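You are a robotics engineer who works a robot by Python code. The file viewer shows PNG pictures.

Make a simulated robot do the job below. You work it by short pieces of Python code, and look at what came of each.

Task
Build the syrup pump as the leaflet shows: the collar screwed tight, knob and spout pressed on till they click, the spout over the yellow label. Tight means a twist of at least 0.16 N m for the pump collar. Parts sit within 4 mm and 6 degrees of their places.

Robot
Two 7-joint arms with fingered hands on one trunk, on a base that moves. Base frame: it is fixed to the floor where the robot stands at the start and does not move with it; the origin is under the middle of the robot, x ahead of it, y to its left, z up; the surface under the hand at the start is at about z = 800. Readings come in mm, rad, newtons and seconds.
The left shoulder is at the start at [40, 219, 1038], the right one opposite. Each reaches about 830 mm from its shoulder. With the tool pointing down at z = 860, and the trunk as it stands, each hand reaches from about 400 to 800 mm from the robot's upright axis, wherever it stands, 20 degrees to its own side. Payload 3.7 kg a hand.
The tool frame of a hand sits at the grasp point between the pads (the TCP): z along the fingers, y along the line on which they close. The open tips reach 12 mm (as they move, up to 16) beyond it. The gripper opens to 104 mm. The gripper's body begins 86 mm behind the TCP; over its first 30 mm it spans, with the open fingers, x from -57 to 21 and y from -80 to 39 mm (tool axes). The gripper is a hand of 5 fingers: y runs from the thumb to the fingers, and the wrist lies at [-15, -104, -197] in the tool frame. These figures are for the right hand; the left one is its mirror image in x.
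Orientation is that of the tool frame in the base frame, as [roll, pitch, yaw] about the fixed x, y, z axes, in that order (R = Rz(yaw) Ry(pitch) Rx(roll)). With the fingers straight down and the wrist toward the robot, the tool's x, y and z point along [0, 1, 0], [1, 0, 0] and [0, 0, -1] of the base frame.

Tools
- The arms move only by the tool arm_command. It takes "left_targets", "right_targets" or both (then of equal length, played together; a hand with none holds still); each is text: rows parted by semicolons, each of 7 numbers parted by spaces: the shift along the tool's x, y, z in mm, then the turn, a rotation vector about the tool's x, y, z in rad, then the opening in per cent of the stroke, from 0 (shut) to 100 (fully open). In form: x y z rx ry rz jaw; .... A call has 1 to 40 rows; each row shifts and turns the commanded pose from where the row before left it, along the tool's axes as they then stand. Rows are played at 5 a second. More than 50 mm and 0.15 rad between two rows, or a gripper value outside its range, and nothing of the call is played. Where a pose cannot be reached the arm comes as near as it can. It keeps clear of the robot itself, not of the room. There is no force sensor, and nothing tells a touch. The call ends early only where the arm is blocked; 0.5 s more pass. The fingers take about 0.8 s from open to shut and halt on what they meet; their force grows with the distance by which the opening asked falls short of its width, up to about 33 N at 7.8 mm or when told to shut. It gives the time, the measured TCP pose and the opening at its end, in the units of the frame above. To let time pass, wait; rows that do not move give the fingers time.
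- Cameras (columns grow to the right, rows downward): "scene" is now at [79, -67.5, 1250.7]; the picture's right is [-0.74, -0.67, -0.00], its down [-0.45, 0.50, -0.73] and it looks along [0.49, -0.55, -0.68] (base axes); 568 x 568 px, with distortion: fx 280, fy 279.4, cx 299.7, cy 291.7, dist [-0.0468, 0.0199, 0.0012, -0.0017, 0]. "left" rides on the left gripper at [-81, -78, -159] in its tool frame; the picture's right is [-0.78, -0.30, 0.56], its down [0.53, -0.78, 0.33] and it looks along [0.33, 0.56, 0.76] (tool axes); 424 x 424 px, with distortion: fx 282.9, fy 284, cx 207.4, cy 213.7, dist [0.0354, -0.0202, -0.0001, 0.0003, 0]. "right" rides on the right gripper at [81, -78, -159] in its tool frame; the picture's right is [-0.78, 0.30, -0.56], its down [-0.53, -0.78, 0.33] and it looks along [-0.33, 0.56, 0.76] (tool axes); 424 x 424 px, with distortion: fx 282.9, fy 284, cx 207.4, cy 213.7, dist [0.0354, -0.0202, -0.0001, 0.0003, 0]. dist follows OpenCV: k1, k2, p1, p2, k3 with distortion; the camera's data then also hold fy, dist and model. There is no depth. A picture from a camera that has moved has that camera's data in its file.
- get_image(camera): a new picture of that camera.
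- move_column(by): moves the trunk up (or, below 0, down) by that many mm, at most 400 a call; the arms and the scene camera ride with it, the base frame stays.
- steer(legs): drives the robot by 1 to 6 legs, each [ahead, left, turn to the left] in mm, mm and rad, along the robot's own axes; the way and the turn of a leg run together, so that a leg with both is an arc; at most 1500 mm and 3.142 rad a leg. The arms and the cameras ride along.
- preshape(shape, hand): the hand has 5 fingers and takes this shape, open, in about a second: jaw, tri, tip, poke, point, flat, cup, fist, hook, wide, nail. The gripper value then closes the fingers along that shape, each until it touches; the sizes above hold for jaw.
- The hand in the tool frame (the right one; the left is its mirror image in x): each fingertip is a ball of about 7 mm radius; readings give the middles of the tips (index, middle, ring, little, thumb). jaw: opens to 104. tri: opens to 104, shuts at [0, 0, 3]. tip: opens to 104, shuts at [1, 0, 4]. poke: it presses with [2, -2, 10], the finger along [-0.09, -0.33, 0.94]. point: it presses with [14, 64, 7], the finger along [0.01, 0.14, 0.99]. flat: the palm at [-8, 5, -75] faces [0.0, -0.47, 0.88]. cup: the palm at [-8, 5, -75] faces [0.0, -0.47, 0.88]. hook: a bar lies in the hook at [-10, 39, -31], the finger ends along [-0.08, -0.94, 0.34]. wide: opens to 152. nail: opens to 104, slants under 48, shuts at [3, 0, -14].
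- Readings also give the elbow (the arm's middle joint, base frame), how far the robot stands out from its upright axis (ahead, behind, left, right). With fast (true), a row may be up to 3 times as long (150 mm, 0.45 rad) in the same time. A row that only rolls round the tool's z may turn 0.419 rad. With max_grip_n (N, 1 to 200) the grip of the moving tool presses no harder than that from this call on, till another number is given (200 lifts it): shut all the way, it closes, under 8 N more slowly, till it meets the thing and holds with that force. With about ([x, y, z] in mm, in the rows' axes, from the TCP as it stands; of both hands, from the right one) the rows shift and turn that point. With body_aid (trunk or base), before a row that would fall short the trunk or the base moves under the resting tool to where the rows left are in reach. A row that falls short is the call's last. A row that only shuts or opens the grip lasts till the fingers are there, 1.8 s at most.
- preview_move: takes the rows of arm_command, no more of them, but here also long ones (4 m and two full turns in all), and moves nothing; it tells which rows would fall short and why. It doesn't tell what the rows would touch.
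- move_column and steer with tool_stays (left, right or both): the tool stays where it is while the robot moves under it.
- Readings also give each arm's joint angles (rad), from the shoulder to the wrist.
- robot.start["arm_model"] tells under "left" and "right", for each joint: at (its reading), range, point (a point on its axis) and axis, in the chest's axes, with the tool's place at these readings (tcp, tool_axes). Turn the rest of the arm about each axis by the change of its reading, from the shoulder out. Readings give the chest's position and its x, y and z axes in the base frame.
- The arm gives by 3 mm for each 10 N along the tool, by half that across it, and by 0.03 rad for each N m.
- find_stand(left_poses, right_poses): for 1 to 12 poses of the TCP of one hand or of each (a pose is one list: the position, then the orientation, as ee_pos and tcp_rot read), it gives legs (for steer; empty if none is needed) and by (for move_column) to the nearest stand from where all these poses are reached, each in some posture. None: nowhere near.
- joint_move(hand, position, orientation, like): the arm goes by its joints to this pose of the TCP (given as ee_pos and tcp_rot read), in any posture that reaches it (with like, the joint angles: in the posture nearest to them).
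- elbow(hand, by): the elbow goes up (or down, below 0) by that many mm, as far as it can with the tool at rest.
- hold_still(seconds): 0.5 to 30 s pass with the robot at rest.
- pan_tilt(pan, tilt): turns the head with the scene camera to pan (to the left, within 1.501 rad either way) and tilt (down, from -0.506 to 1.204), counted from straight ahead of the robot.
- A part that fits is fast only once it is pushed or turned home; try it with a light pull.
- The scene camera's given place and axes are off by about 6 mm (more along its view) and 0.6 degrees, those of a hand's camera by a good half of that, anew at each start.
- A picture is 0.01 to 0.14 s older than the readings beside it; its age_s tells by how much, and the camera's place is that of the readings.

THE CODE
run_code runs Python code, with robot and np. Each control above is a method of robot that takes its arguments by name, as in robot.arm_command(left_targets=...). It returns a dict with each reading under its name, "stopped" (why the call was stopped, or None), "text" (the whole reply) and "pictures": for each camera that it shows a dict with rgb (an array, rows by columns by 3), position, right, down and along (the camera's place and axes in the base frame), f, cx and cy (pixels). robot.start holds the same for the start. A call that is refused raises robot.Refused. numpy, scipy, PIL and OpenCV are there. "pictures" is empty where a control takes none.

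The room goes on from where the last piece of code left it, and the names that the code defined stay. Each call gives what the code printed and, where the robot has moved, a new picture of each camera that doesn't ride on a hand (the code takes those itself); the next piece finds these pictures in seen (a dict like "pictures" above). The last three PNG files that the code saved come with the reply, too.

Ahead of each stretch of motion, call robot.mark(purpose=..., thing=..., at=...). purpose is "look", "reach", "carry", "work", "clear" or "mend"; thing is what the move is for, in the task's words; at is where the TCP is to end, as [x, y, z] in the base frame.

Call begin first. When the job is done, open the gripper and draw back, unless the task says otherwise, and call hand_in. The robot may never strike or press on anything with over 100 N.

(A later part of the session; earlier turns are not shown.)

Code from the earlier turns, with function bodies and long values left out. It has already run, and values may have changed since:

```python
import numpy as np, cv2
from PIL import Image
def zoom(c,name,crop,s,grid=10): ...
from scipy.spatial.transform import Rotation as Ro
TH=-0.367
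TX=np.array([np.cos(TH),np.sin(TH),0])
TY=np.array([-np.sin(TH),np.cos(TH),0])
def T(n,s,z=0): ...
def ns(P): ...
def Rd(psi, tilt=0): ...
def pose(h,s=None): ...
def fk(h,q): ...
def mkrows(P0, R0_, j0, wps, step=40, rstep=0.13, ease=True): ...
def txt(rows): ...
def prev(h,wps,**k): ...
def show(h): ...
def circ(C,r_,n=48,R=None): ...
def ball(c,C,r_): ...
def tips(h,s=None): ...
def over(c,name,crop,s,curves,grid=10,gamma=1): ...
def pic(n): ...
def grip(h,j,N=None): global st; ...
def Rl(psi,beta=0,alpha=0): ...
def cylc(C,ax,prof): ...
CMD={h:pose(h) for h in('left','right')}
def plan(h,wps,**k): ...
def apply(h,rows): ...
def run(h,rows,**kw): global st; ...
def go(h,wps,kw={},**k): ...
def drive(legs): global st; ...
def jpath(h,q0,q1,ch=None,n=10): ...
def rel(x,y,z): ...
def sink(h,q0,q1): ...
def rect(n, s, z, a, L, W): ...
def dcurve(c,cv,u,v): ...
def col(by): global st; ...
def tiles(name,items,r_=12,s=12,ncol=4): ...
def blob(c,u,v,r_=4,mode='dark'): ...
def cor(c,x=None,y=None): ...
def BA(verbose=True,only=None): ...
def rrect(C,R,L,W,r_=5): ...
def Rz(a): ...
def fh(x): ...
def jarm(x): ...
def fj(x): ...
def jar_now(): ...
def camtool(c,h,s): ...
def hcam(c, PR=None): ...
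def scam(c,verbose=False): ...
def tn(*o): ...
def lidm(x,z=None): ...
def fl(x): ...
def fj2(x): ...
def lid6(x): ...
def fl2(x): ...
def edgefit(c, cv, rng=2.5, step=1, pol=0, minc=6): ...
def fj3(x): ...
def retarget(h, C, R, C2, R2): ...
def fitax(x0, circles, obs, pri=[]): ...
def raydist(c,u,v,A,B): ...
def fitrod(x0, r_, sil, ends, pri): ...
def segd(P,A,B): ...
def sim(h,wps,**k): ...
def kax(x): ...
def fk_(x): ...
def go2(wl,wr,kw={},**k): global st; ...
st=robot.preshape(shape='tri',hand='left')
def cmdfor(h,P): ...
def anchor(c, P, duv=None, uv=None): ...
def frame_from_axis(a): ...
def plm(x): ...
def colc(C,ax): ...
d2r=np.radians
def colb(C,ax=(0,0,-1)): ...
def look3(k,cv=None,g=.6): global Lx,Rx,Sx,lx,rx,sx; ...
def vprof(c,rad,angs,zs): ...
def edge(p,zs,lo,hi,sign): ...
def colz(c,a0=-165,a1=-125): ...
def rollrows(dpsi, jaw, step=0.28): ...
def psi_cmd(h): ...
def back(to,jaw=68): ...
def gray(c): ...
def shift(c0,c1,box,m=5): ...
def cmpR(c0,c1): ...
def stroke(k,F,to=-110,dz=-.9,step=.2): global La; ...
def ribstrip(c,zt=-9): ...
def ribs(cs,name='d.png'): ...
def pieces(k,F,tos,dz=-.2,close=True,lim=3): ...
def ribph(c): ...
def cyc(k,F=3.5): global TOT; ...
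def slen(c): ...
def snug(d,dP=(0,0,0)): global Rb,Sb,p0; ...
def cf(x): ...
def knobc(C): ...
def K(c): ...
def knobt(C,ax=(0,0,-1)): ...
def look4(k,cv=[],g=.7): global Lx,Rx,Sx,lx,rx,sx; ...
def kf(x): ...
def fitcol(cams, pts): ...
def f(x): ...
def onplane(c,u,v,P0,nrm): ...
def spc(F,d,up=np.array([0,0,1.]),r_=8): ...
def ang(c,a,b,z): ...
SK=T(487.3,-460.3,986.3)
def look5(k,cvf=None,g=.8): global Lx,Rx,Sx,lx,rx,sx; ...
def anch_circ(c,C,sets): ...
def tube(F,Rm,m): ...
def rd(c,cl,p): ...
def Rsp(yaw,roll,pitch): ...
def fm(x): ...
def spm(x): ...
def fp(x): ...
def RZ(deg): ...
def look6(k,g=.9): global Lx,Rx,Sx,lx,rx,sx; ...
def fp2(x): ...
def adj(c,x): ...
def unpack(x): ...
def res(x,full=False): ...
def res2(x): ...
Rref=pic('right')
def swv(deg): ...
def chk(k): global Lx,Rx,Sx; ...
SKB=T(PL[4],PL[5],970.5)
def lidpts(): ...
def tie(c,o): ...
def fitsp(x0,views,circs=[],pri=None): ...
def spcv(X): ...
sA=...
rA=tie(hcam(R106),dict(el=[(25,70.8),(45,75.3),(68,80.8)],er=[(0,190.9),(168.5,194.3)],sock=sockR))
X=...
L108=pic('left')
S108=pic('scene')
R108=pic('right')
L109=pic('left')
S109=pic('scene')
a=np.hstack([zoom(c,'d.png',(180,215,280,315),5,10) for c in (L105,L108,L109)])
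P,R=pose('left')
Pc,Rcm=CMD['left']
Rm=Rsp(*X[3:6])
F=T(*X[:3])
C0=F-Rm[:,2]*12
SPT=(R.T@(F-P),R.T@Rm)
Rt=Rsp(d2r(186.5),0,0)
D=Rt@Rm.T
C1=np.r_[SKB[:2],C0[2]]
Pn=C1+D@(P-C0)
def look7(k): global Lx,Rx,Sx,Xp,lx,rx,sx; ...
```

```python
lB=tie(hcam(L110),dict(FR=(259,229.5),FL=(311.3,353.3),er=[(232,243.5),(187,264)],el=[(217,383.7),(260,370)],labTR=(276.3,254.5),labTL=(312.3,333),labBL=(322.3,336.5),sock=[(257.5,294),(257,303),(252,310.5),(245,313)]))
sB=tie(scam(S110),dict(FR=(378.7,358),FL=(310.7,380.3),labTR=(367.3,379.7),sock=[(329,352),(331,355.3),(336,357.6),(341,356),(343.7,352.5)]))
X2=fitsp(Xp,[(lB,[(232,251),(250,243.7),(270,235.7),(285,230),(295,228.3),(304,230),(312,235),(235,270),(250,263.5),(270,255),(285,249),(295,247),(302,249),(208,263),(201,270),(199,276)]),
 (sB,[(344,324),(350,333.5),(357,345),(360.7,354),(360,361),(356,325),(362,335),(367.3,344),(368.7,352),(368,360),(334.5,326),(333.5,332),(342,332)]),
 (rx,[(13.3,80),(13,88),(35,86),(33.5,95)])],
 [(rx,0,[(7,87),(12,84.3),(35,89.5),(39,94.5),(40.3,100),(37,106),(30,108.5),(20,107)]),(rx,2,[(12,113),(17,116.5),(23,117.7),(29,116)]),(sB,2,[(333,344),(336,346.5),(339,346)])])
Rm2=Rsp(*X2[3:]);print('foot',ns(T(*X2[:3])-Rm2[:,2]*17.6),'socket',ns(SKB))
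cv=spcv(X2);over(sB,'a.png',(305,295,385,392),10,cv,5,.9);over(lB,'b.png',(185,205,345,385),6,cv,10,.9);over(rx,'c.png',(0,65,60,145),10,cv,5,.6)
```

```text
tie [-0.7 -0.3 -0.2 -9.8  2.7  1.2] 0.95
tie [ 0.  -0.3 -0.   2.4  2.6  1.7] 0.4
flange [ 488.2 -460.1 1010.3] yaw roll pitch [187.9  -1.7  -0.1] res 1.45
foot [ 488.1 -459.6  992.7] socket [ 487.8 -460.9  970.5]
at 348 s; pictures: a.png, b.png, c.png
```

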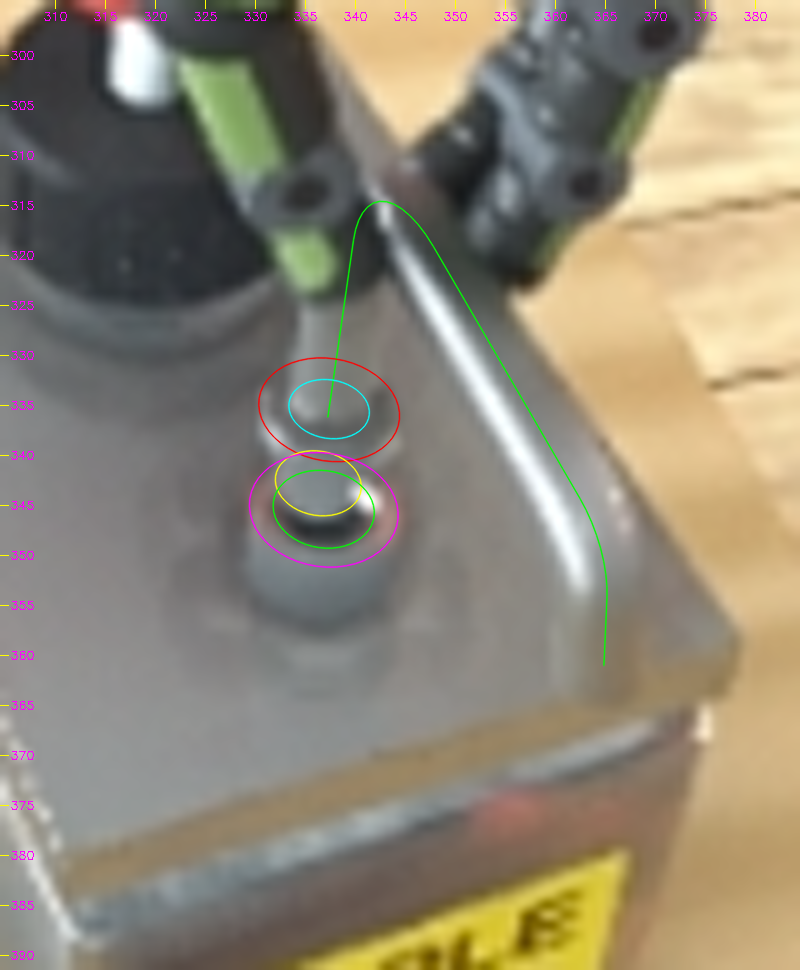

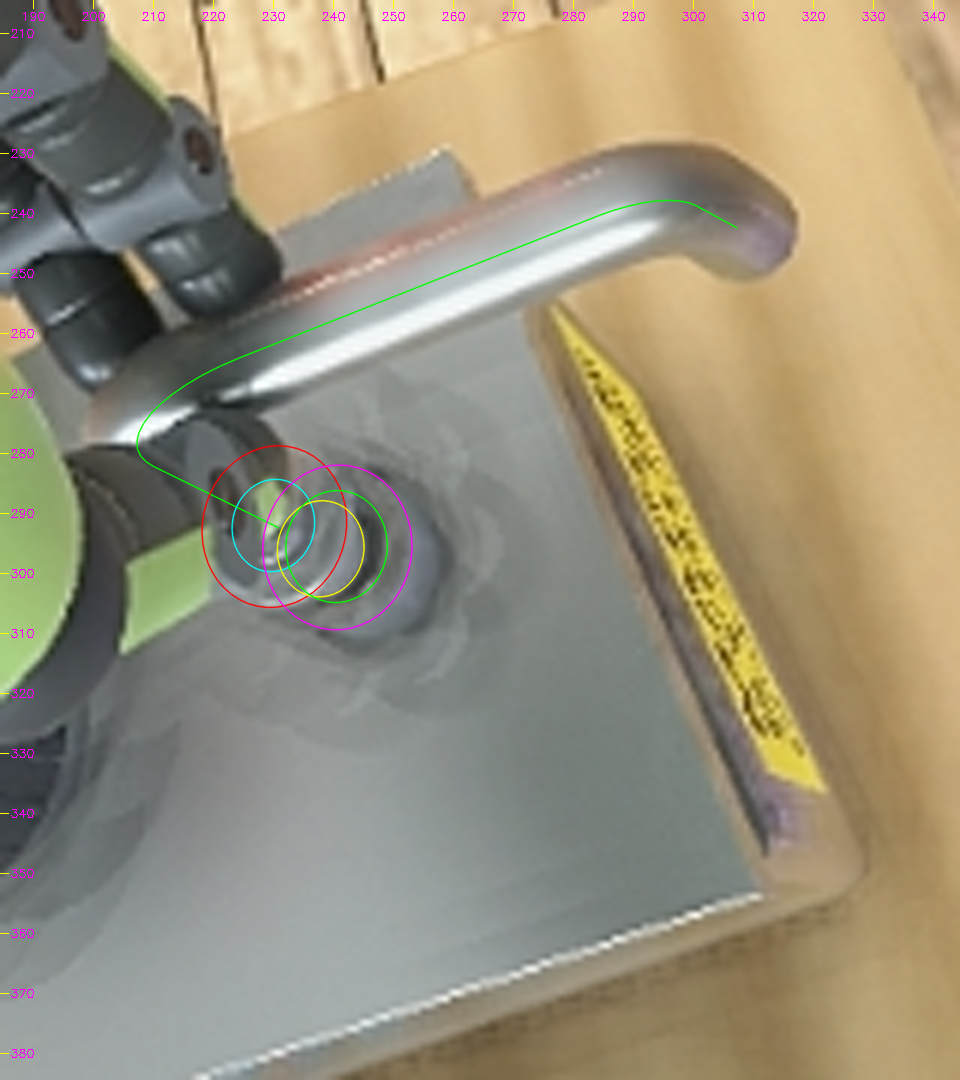

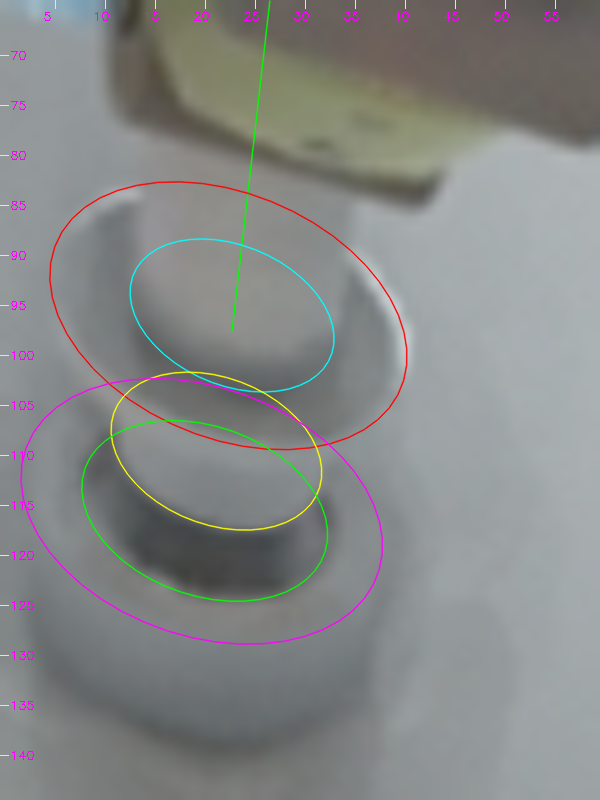

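```python
P,R=pose('left');Pc,Rcm=CMD['left']
SPT=(R.T@(T(*X2[:3])-P),R.T@Rm2)
D=Rsp(d2r(187.6),d2r(-.6),X2[5])@Rm2.T
print('foot after',ns(P+D@(T(*X2[:3])-Rm2[:,2]*17.6-P)))
go('left',[(Pc+T(0,0,-3),D@Rcm,0,3),(Pc+T(0,0,-17.5),D@Rcm,0,3.7)],ease=False)
look7(111)
```

```text
foot after [ 488.3 -461.1  992.6]
left ns [ 474.7 -464.8 1048.1] psi -81.0 z [-0.124 -0.04 ] w 6.8 q [1.847, 0.021, -1.524, 1.485, 2.014, -0.984, -0.072] elb [ 411.4  -67.6 1212.6] chest 1125.5 stop None
  err [ 2.6 -2.5  3.5] rot [ 0.007 -0.004 -0.003] t 349.0
lid shift S [-0.145  0.875]
lid shift R [-0.13  0.13]
by the hand: flange [ 488.4 -460.5  991.5] [187.3  -0.9  -0.4] [[-8.6, 9.8, 4.5], [9.4, 9.6, 4.4]] [0.2, -13.1, 3.2]
at 349 s; pictures: scene, a.png, b.png, c.png
```

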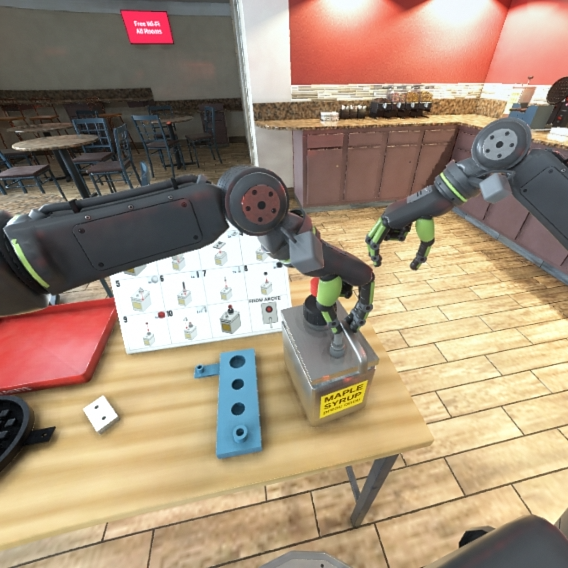

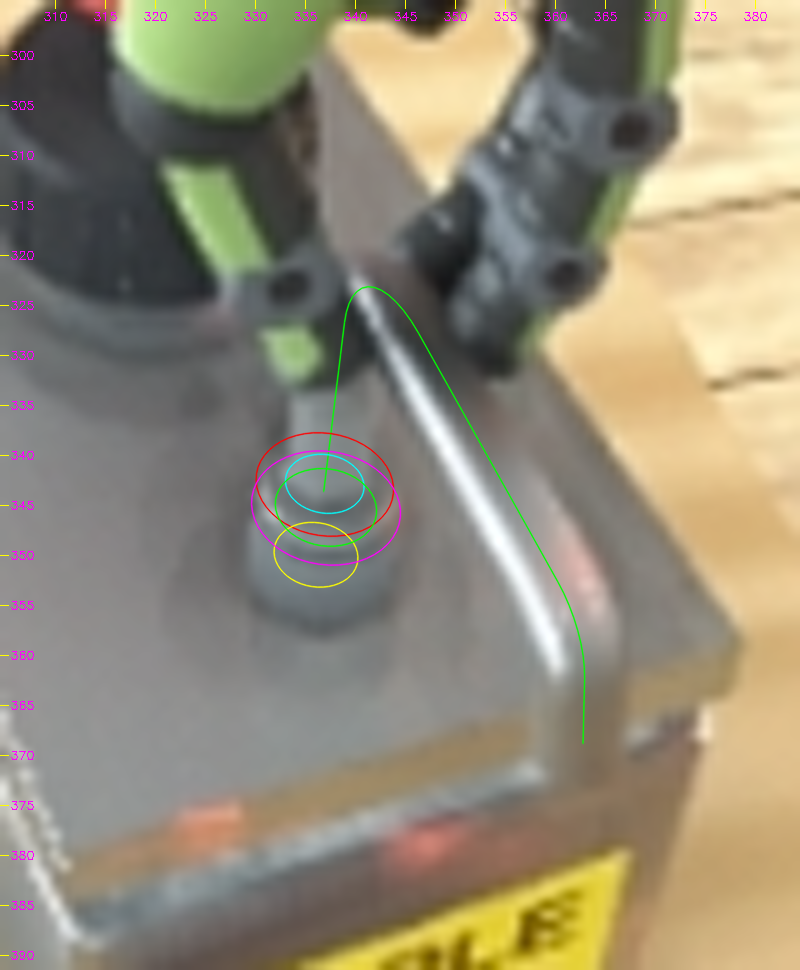

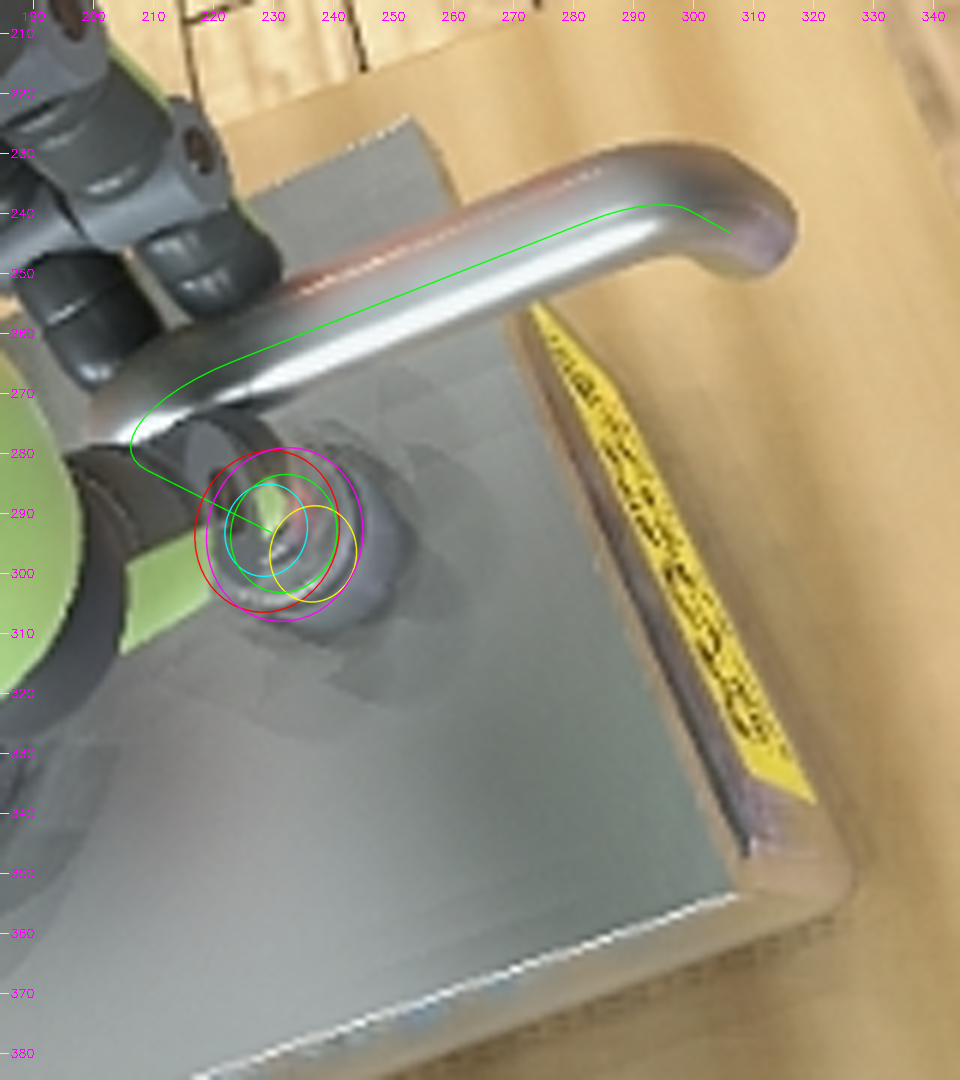

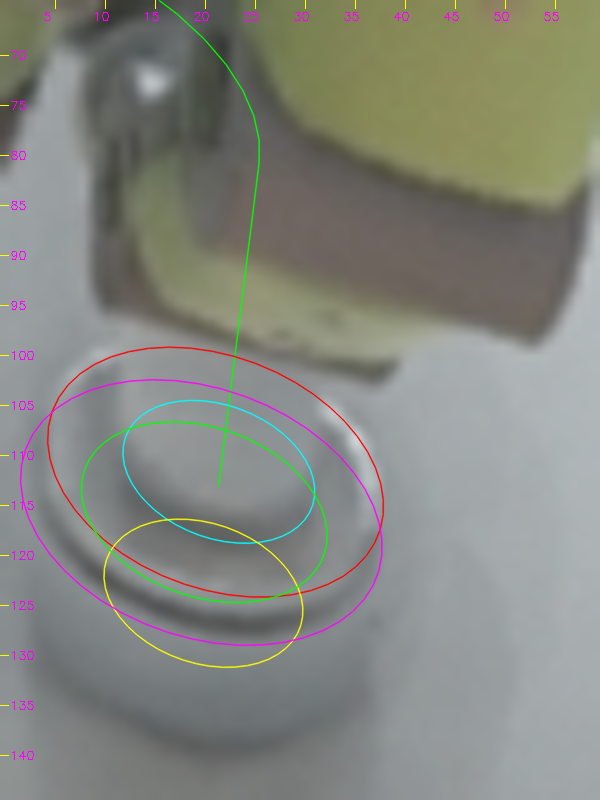

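```python
robot.mark(purpose='work',thing='spout',at=[float(v) for v in T(474.5,-465,1044)])
go('left',[(CMD['left'][0]+T(0,0,-10),None,0,2.5)],ease=False)
look7(112)
ims=[zoom(c,'d.png',(0,100,48,146),7,10) for c in (R111,R112,R98,Rref)]
a=np.hstack(ims);Image.fromarray((255*(a/255.)**.6).astype(np.uint8)).save('c.png')
```

```text
left ns [ 474.8 -464.2 1044.9] psi -80.9 z [-0.121 -0.046] w 7.0 q [1.838, 0.024, -1.527, 1.494, 2.004, -0.974, -0.068] elb [ 412.   -65.9 1212.1] chest 1125.2 stop None
  err [ 2.7 -1.9 10.3] rot [ 0.001 -0.002 -0.003] t 350.0
lid shift S [-0.045  0.73 ]
lid shift R [-0.04  0.28]
by the hand: flange [ 488.7 -460.2  988.3] [187.4  -0.6  -0.3] [[-8.8, 8.5, 4.5], [9.4, 9.6, 4.4]] [0.2, -13.1, 3.2]
at 350 s; pictures: scene, b.png, d.png, c.png
```

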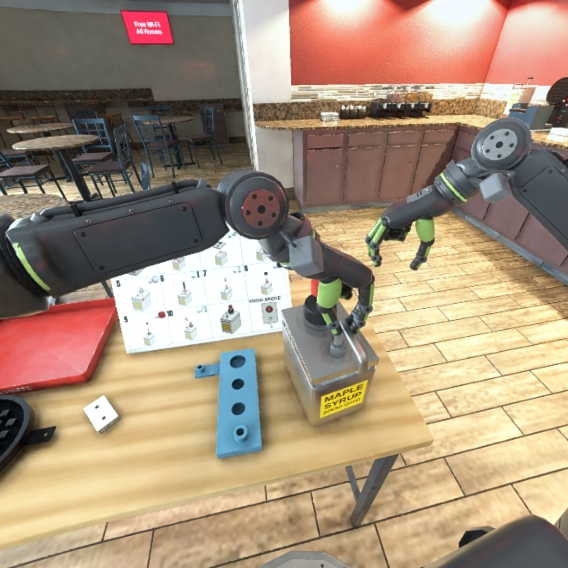

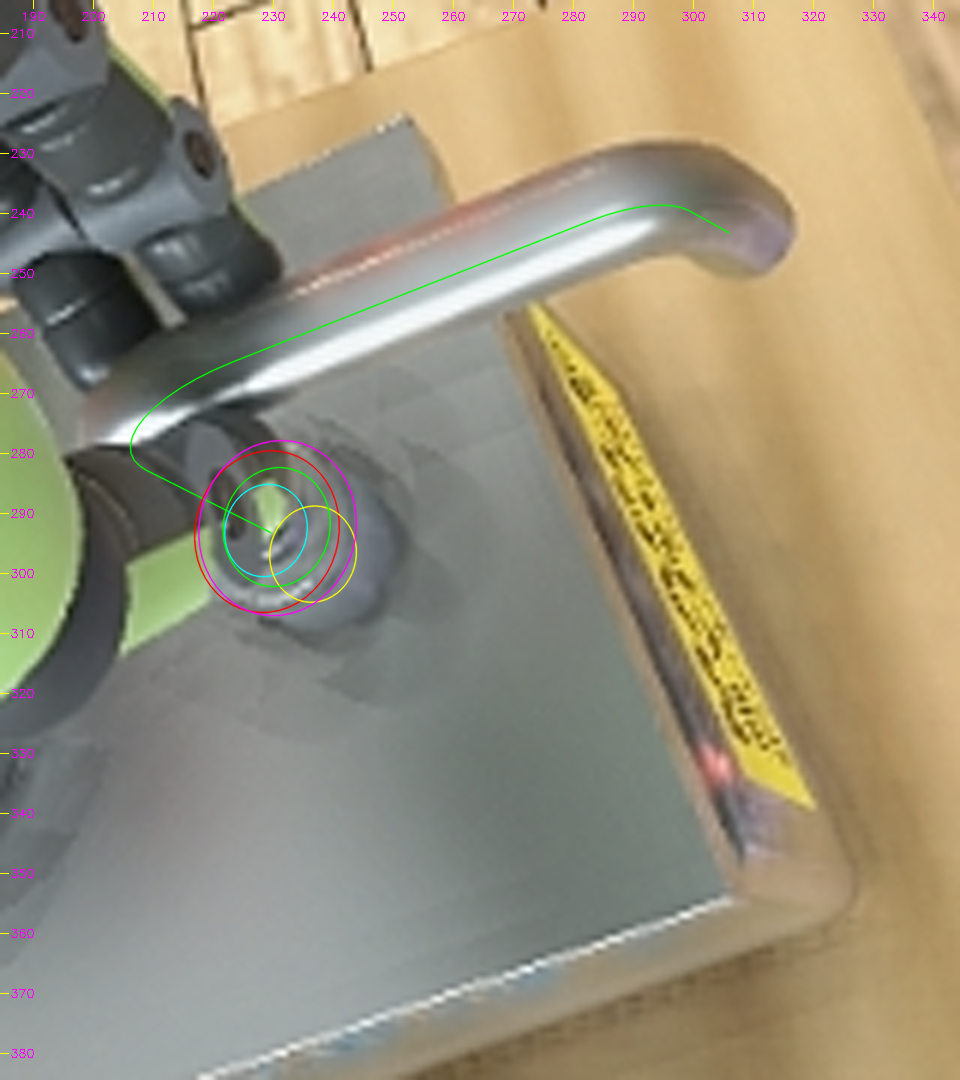

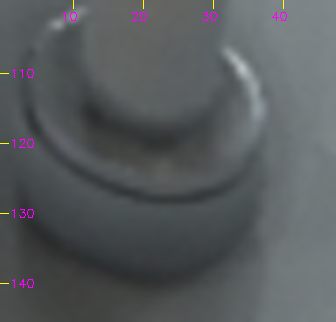

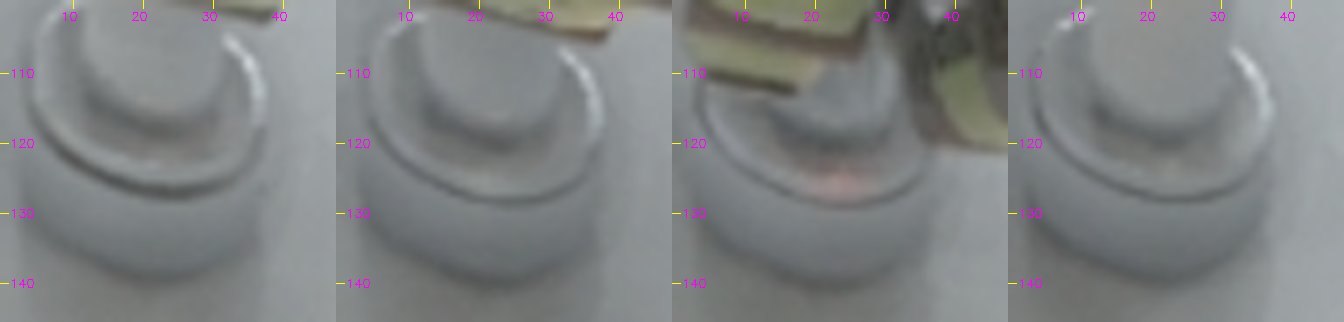

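```python
go('left',[(CMD['left'][0]+T(0,0,5.5),None,0,2.8)],ease=False)
Rq=pic('right');Sq=pic('scene')
go('left',[(CMD['left'][0]+T(0,0,5.5),None,0,2)],kw=dict(max_grip_n=2.5),ease=False)
look7(113)
ims=[zoom(c,'d.png',(0,100,48,146),7,10) for c in (R111,R112,Rq,R113)]
a=np.hstack(ims);Image.fromarray((255*(a/255.)**.6).astype(np.uint8)).save('c.png')
print('socket base',shift(Rq,R113,(3,130,38,143),3)[0],'flange',shift(Rq,R113,(4,112,38,129),4)[0],'lid front S',shift(Sq,S113,(305,370,322,386))[0],'label',shift(Sq,S113,(318,390,365,420))[0])
```

```text
left ns [ 474.9 -464.1 1045.3] psi -80.9 z [-0.125 -0.044] w 6.9 q [1.838, 0.024, -1.524, 1.494, 2.004, -0.979, -0.068] elb [ 412.   -65.9 1212.1] chest 1125.1 stop None
  err [ 2.8 -1.8  5.2] rot [ 0.003 -0.006 -0.003] t 350.6
left ns [ 474.1 -465.3 1046.7] psi -81.1 z [-0.127 -0.039] w 7.9 q [1.841, 0.023, -1.518, 1.489, 2.007, -0.99, -0.068] elb [ 410.8  -70.4 1210.9] chest 1125.1 stop None
  err [ 2.  -3.   1.1] rot [ 0.008 -0.007 -0.001] t 351.7
lid shift S [-0.2   1.35]
lid shift R [-0.16 -0.04]
by the hand: flange [ 487.7 -460.9  990. ] [187.2  -1.   -0.6] [[-9.3, 10.4, 4.3], [9.4, 9.6, 4.4]] [0.6, -13.9, 3.8]
socket base [0.04 0.04] flange [0.09 0.04] lid front S [-0.2  0.3] label [-0.08  0.19]
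at 352 s; pictures: scene, b.png, d.png, c.png
```

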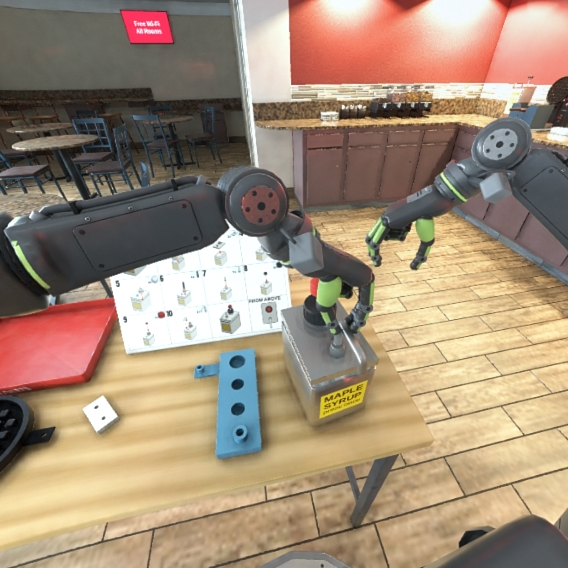

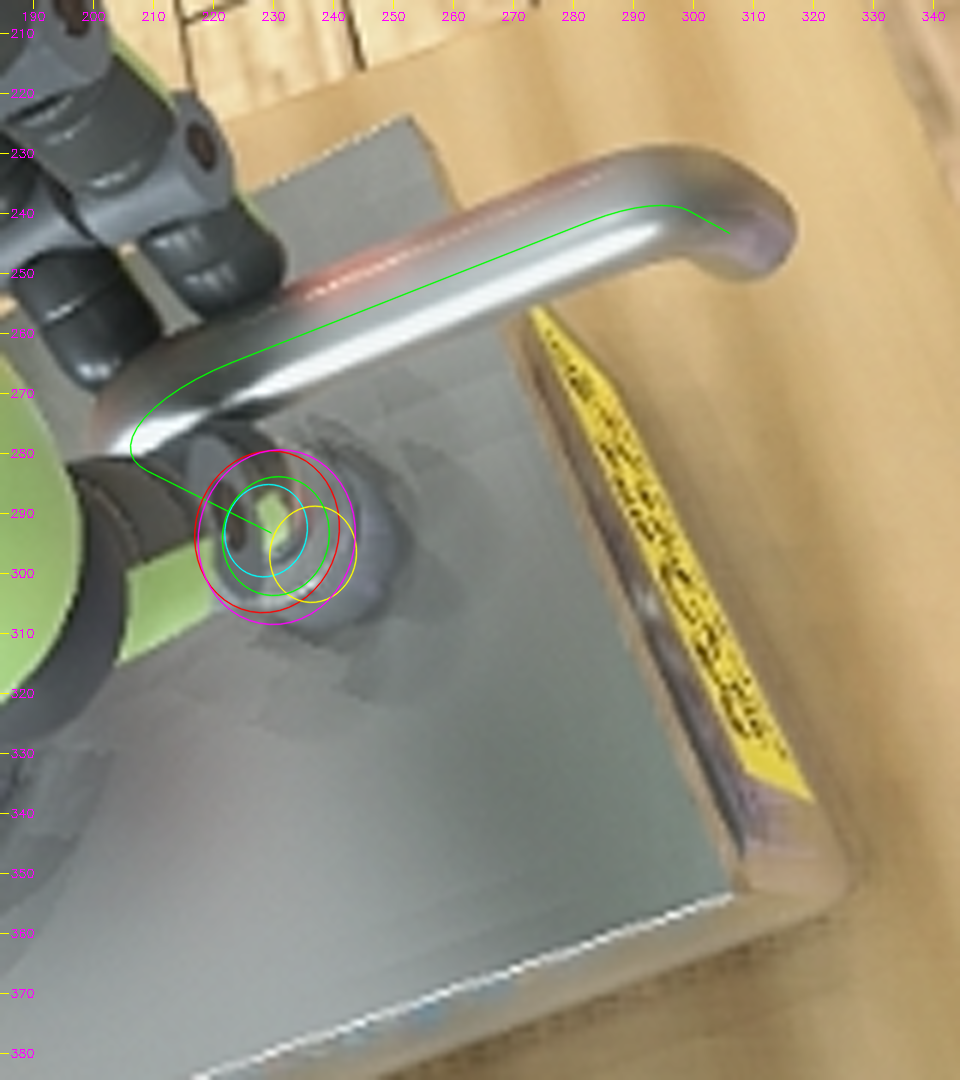

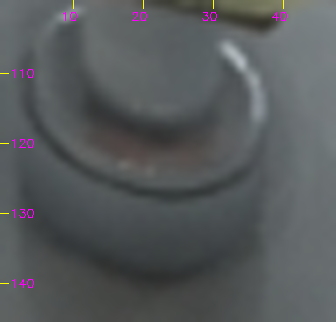

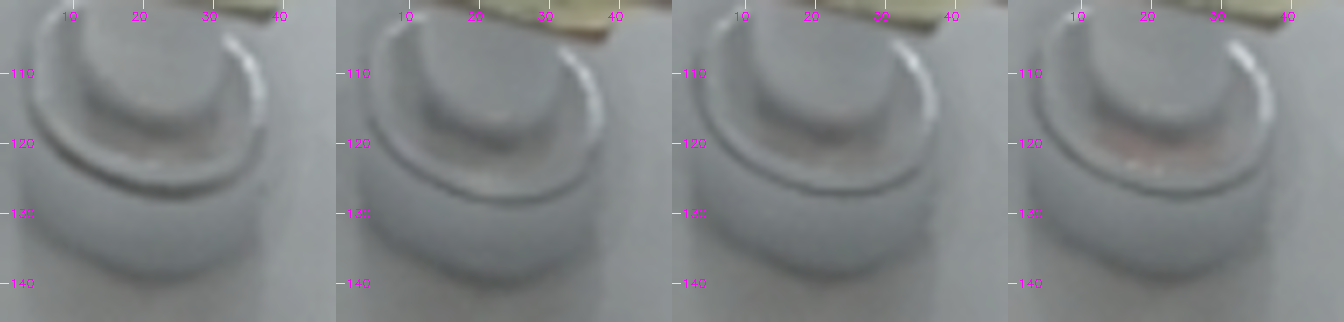

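```python
import inspect
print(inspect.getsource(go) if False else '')
print(CMD['left'])
print(pose('left'))
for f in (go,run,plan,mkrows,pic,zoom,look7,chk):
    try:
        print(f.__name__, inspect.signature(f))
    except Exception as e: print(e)
from PIL import Image
r=robot.get_image(camera='right'); Image.fromarray(r['pictures']['right']['rgb']).resize((848,848),Image.LANCZOS).save('r_now.png')
r=robot.get_image(camera='left'); Image.fromarray(r['pictures']['left']['rgb']).resize((848,848),Image.LANCZOS).save('l_now.png')
r=robot.get_image(camera='scene'); Image.fromarray(r['pictures']['scene']['rgb']).resize((1136,1136),Image.LANCZOS).save('s_now.png')
print(r['text'])
```

```text
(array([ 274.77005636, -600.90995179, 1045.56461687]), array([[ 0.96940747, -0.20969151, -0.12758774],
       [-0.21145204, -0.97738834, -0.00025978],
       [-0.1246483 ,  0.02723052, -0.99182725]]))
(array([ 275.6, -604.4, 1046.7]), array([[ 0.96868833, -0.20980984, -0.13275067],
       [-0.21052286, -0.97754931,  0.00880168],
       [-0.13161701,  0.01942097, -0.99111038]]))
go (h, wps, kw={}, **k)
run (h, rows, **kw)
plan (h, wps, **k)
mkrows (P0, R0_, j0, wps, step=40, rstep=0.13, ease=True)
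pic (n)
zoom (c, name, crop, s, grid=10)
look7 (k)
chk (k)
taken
at 352 s; pictures: r_now.png, l_now.png, s_now.png
```

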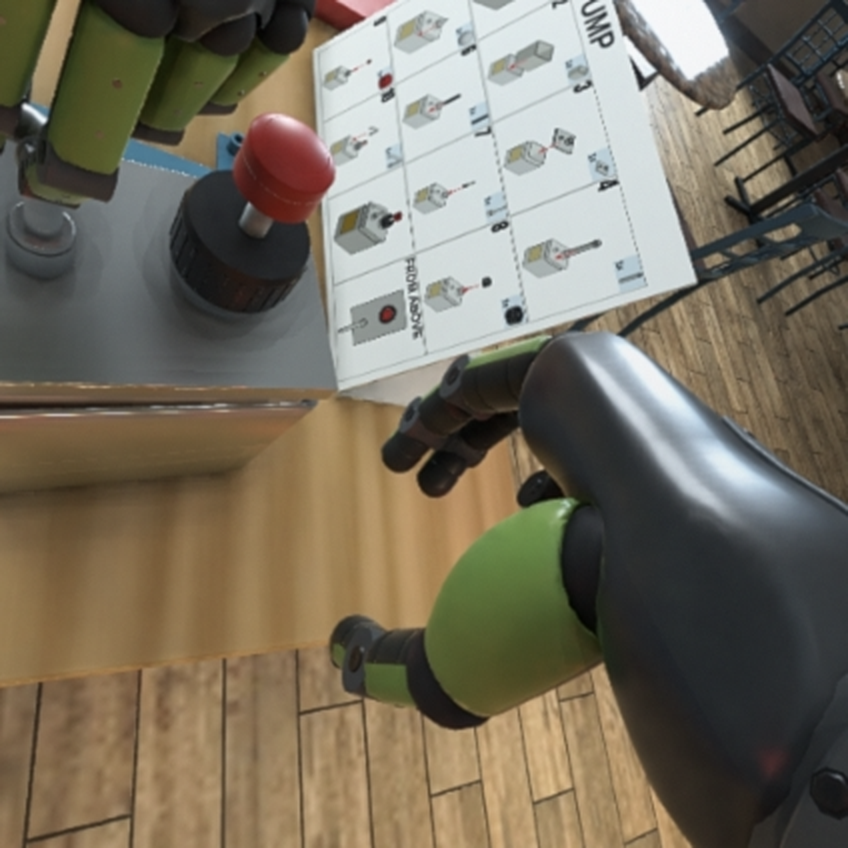

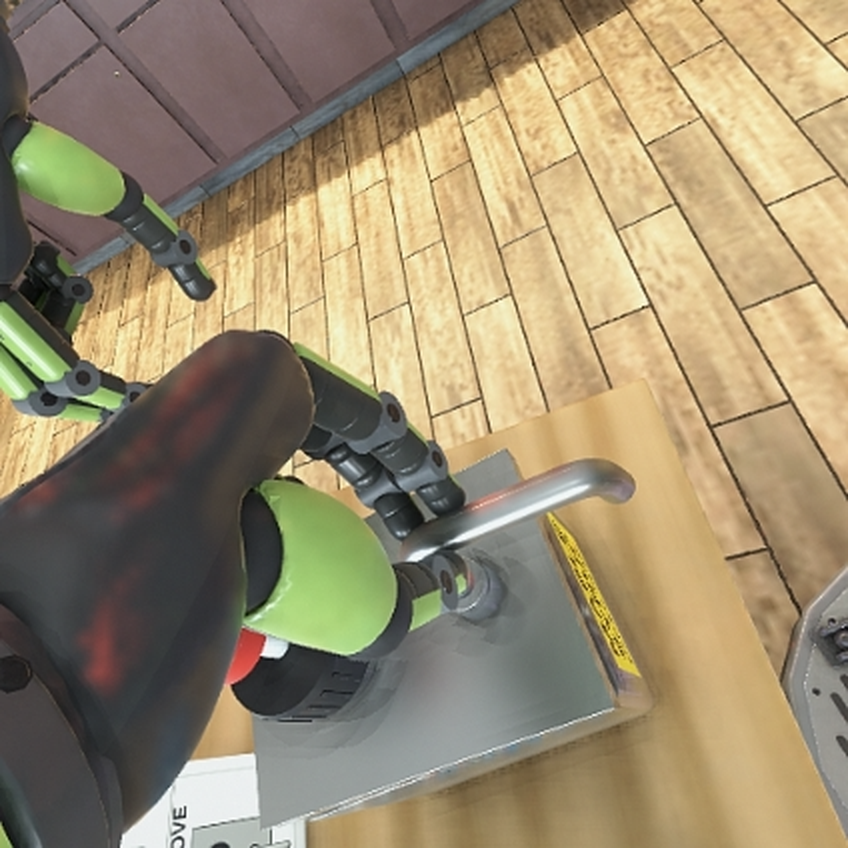

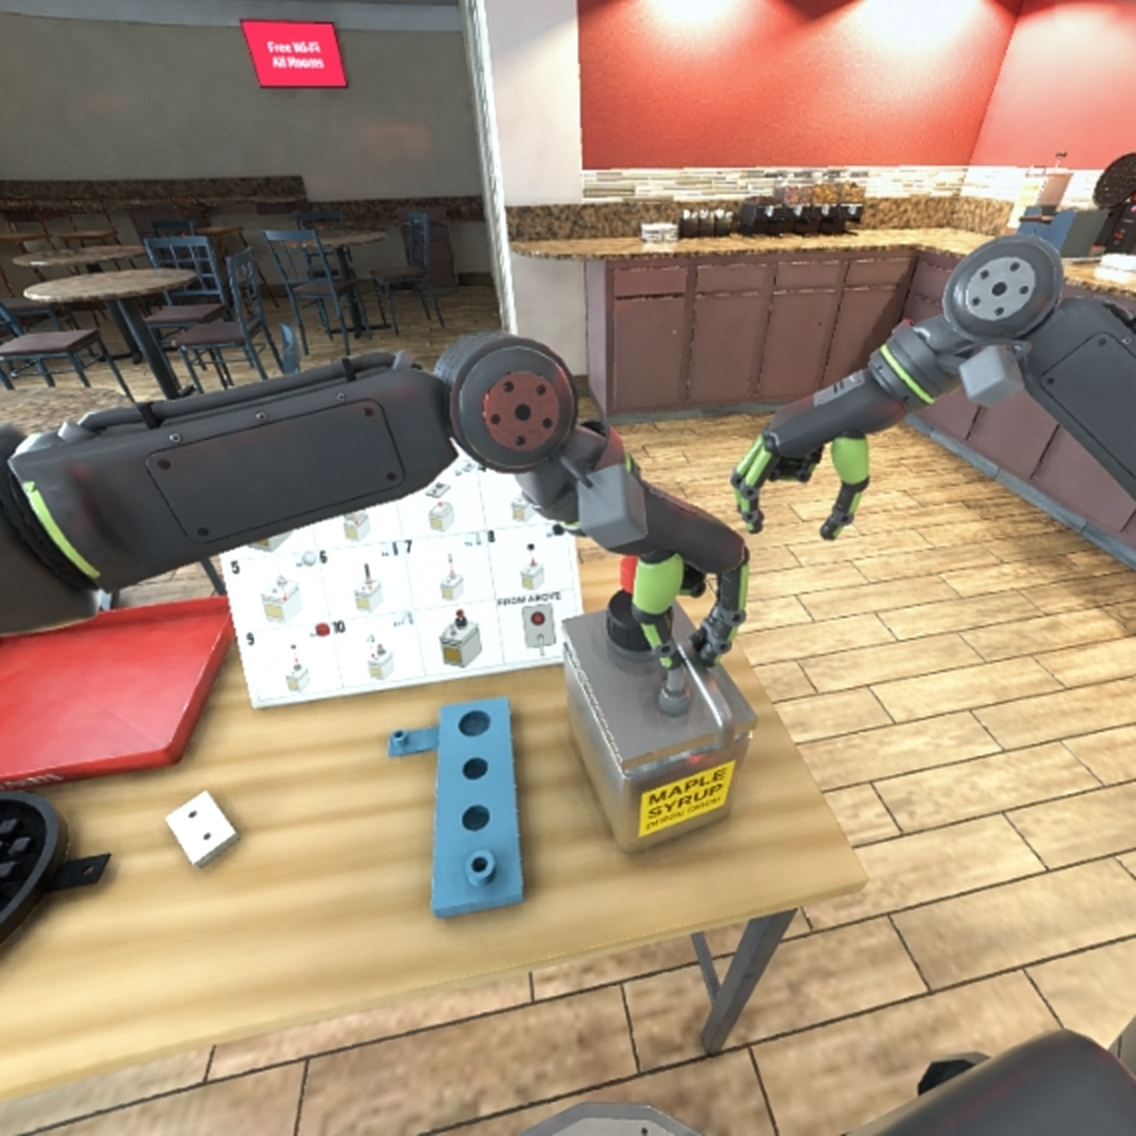

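```python
c_before=robot.get_image(camera='right')['pictures']['right']
P,R=CMD['left']
robot.mark(purpose='work',thing='spout',at=[float(x) for x in P+[0,0,2.5]])
out=go('left',[(P+np.array([0,0,2.5]),None,0,2.5)],kw=dict(max_grip_n=2.5))
print(pose('left')[0]-CMD['left'][0], pose('left')[0])
c_after=robot.get_image(camera='right')['pictures']['right']
a=np.hstack([c_before['rgb'][40:220,0:180],c_after['rgb'][40:220,0:180]])
Image.fromarray(a).resize((1440,720),Image.LANCZOS).save('cmp.png')
try:
    print('flange',shift(c_before,c_after,(0,100,48,146)))
    print('collar',shift(c_before,c_after,(80,80,160,160)))
    print('lid edge',shift(c_before,c_after,(20,180,170,215)))
except Exception as e: print(e)
```

```text
left ns [ 474.9 -463.1 1049.9] psi -81.0 z [-0.125 -0.041] w 6.7 q [1.845, 0.024, -1.513, 1.489, 2.011, -0.995, -0.068] elb [ 410.8  -65.1 1214.5] chest 1125.2 stop None
  err [ 2.8 -0.8  1.8] rot [ 0.006 -0.005 -0.002] t 352.3
[ 2.32994364 -1.79004821  1.83538313] [ 277.1 -602.7 1049.9]
flange (array([0.  , 0.31]), 0.33)
collar (array([-0.13,  0.21]), 0.07)
lid edge (array([0.41, 0.19]), 0.41)
at 352 s; pictures: scene, cmp.png
```

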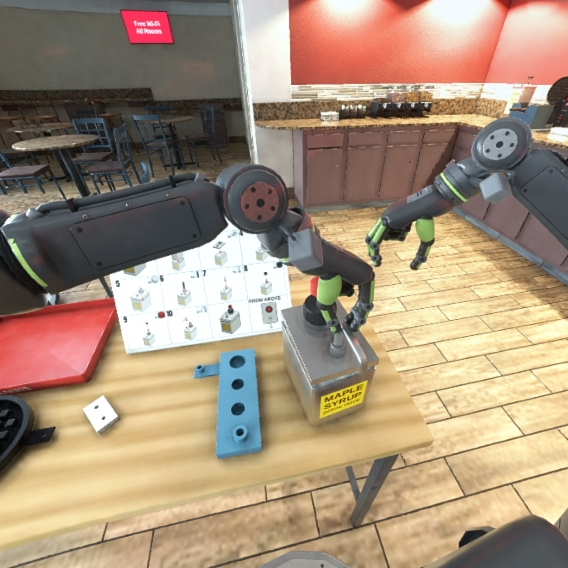

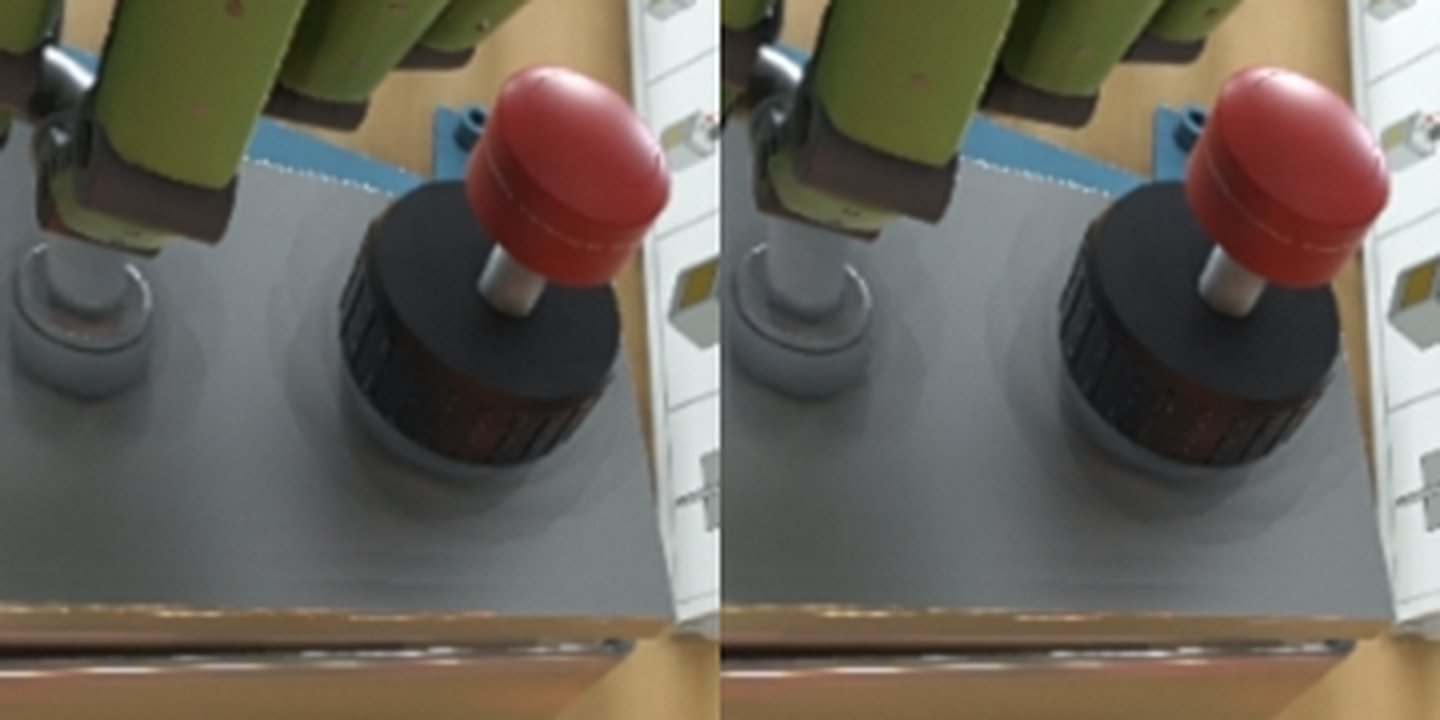

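```python
P,R=CMD['left']
print(ns(P))
Pend=T(430,-300,1110)
robot.mark(purpose='clear',thing='spout',at=[float(x) for x in Pend])
wps=[(P.copy(),None,45,40),(P+np.array([0,0,35.]),None,45,20),(T(452,-440,1105),Rd(d2r(-77)),45,30),(Pend,Rd(d2r(-65)),45,40)]
rows=plan('left',wps)
print(type(rows)); print(rows)
```

```text
[ 472.1 -462.3 1048.1]
<class 'list'>
[array([ 0.,  0.,  0.,  0.,  0.,  0., 45.]), array([ -2.1813452 ,   0.47653402, -17.35697694,   0.        ,   0.        ,   0.        ,  45.        ]), array([ -2.1813452 ,   0.47653402, -17.35697694,   0.        ,   0.        ,   0.        ,  45.        ]), array([ -9.54020286, -12.27011792, -10.19597225,   0.01136735,   0.06296465,  -0.0364185 ,  45.        ]), array([ -8.42939422, -12.71584262, -10.61987637,   0.01136735,   0.06296465,  -0.0364185 ,  45.        ]), array([  2.26000139, -31.76645669,  -1.12359551,  -0.        ,   0.        ,  -0.04706506,  45.        ]), array([  3.752037  , -31.6249521 ,  -1.12359551,  -0.        ,   0.        ,  -0.04706506,  45.        ]), array([  5.23576293, -31.41340738,  -1.12359551,  -0.        ,   0.        ,  -0.04706506,  45.        ]), array([  6.70789317, -31.13229105,  -1.12359551,  -0.        ,   0.        ,  -0.04706506,  45.        ]), array([  3.67432531, -13.85200156,  -0.50561798,  -0.        ,   0.        ,  -0.02117928,  45.        ])]
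at 352 s; pictures: none, as the robot has not moved
```

```python
out=go('left',wps,kw=dict(max_grip_n=200))
cs=robot.get_image(camera='scene')['pictures']['scene']
cr=robot.get_image(camera='right')['pictures']['right']
cl=robot.get_image(camera='left')['pictures']['left']
Image.fromarray(cs['rgb'][260:440,260:440]).resize((1080,1080),Image.LANCZOS).save('s_end.png')
Image.fromarray(cr['rgb'][0:220,0:220]).resize((1100,1100),Image.LANCZOS).save('r_end.png')
Image.fromarray(cl['rgb']).resize((1060,1060),Image.LANCZOS).save('l_end.png')
```

```text
left ns [ 432.7 -302.4 1112.3] psi -65.0 z [ 0.    -0.001] w 46.1 q [2.117, 0.543, -1.515, 2.005, 1.974, -1.04, 0.274] elb [ 325.    81.7 1270.6] chest 1123.0 stop None
  err [ 2.7 -2.4  2.3] rot [-0.001 -0.     0.   ] t 355.9
at 356 s; pictures: scene, s_end.png, r_end.png, l_end.png
```

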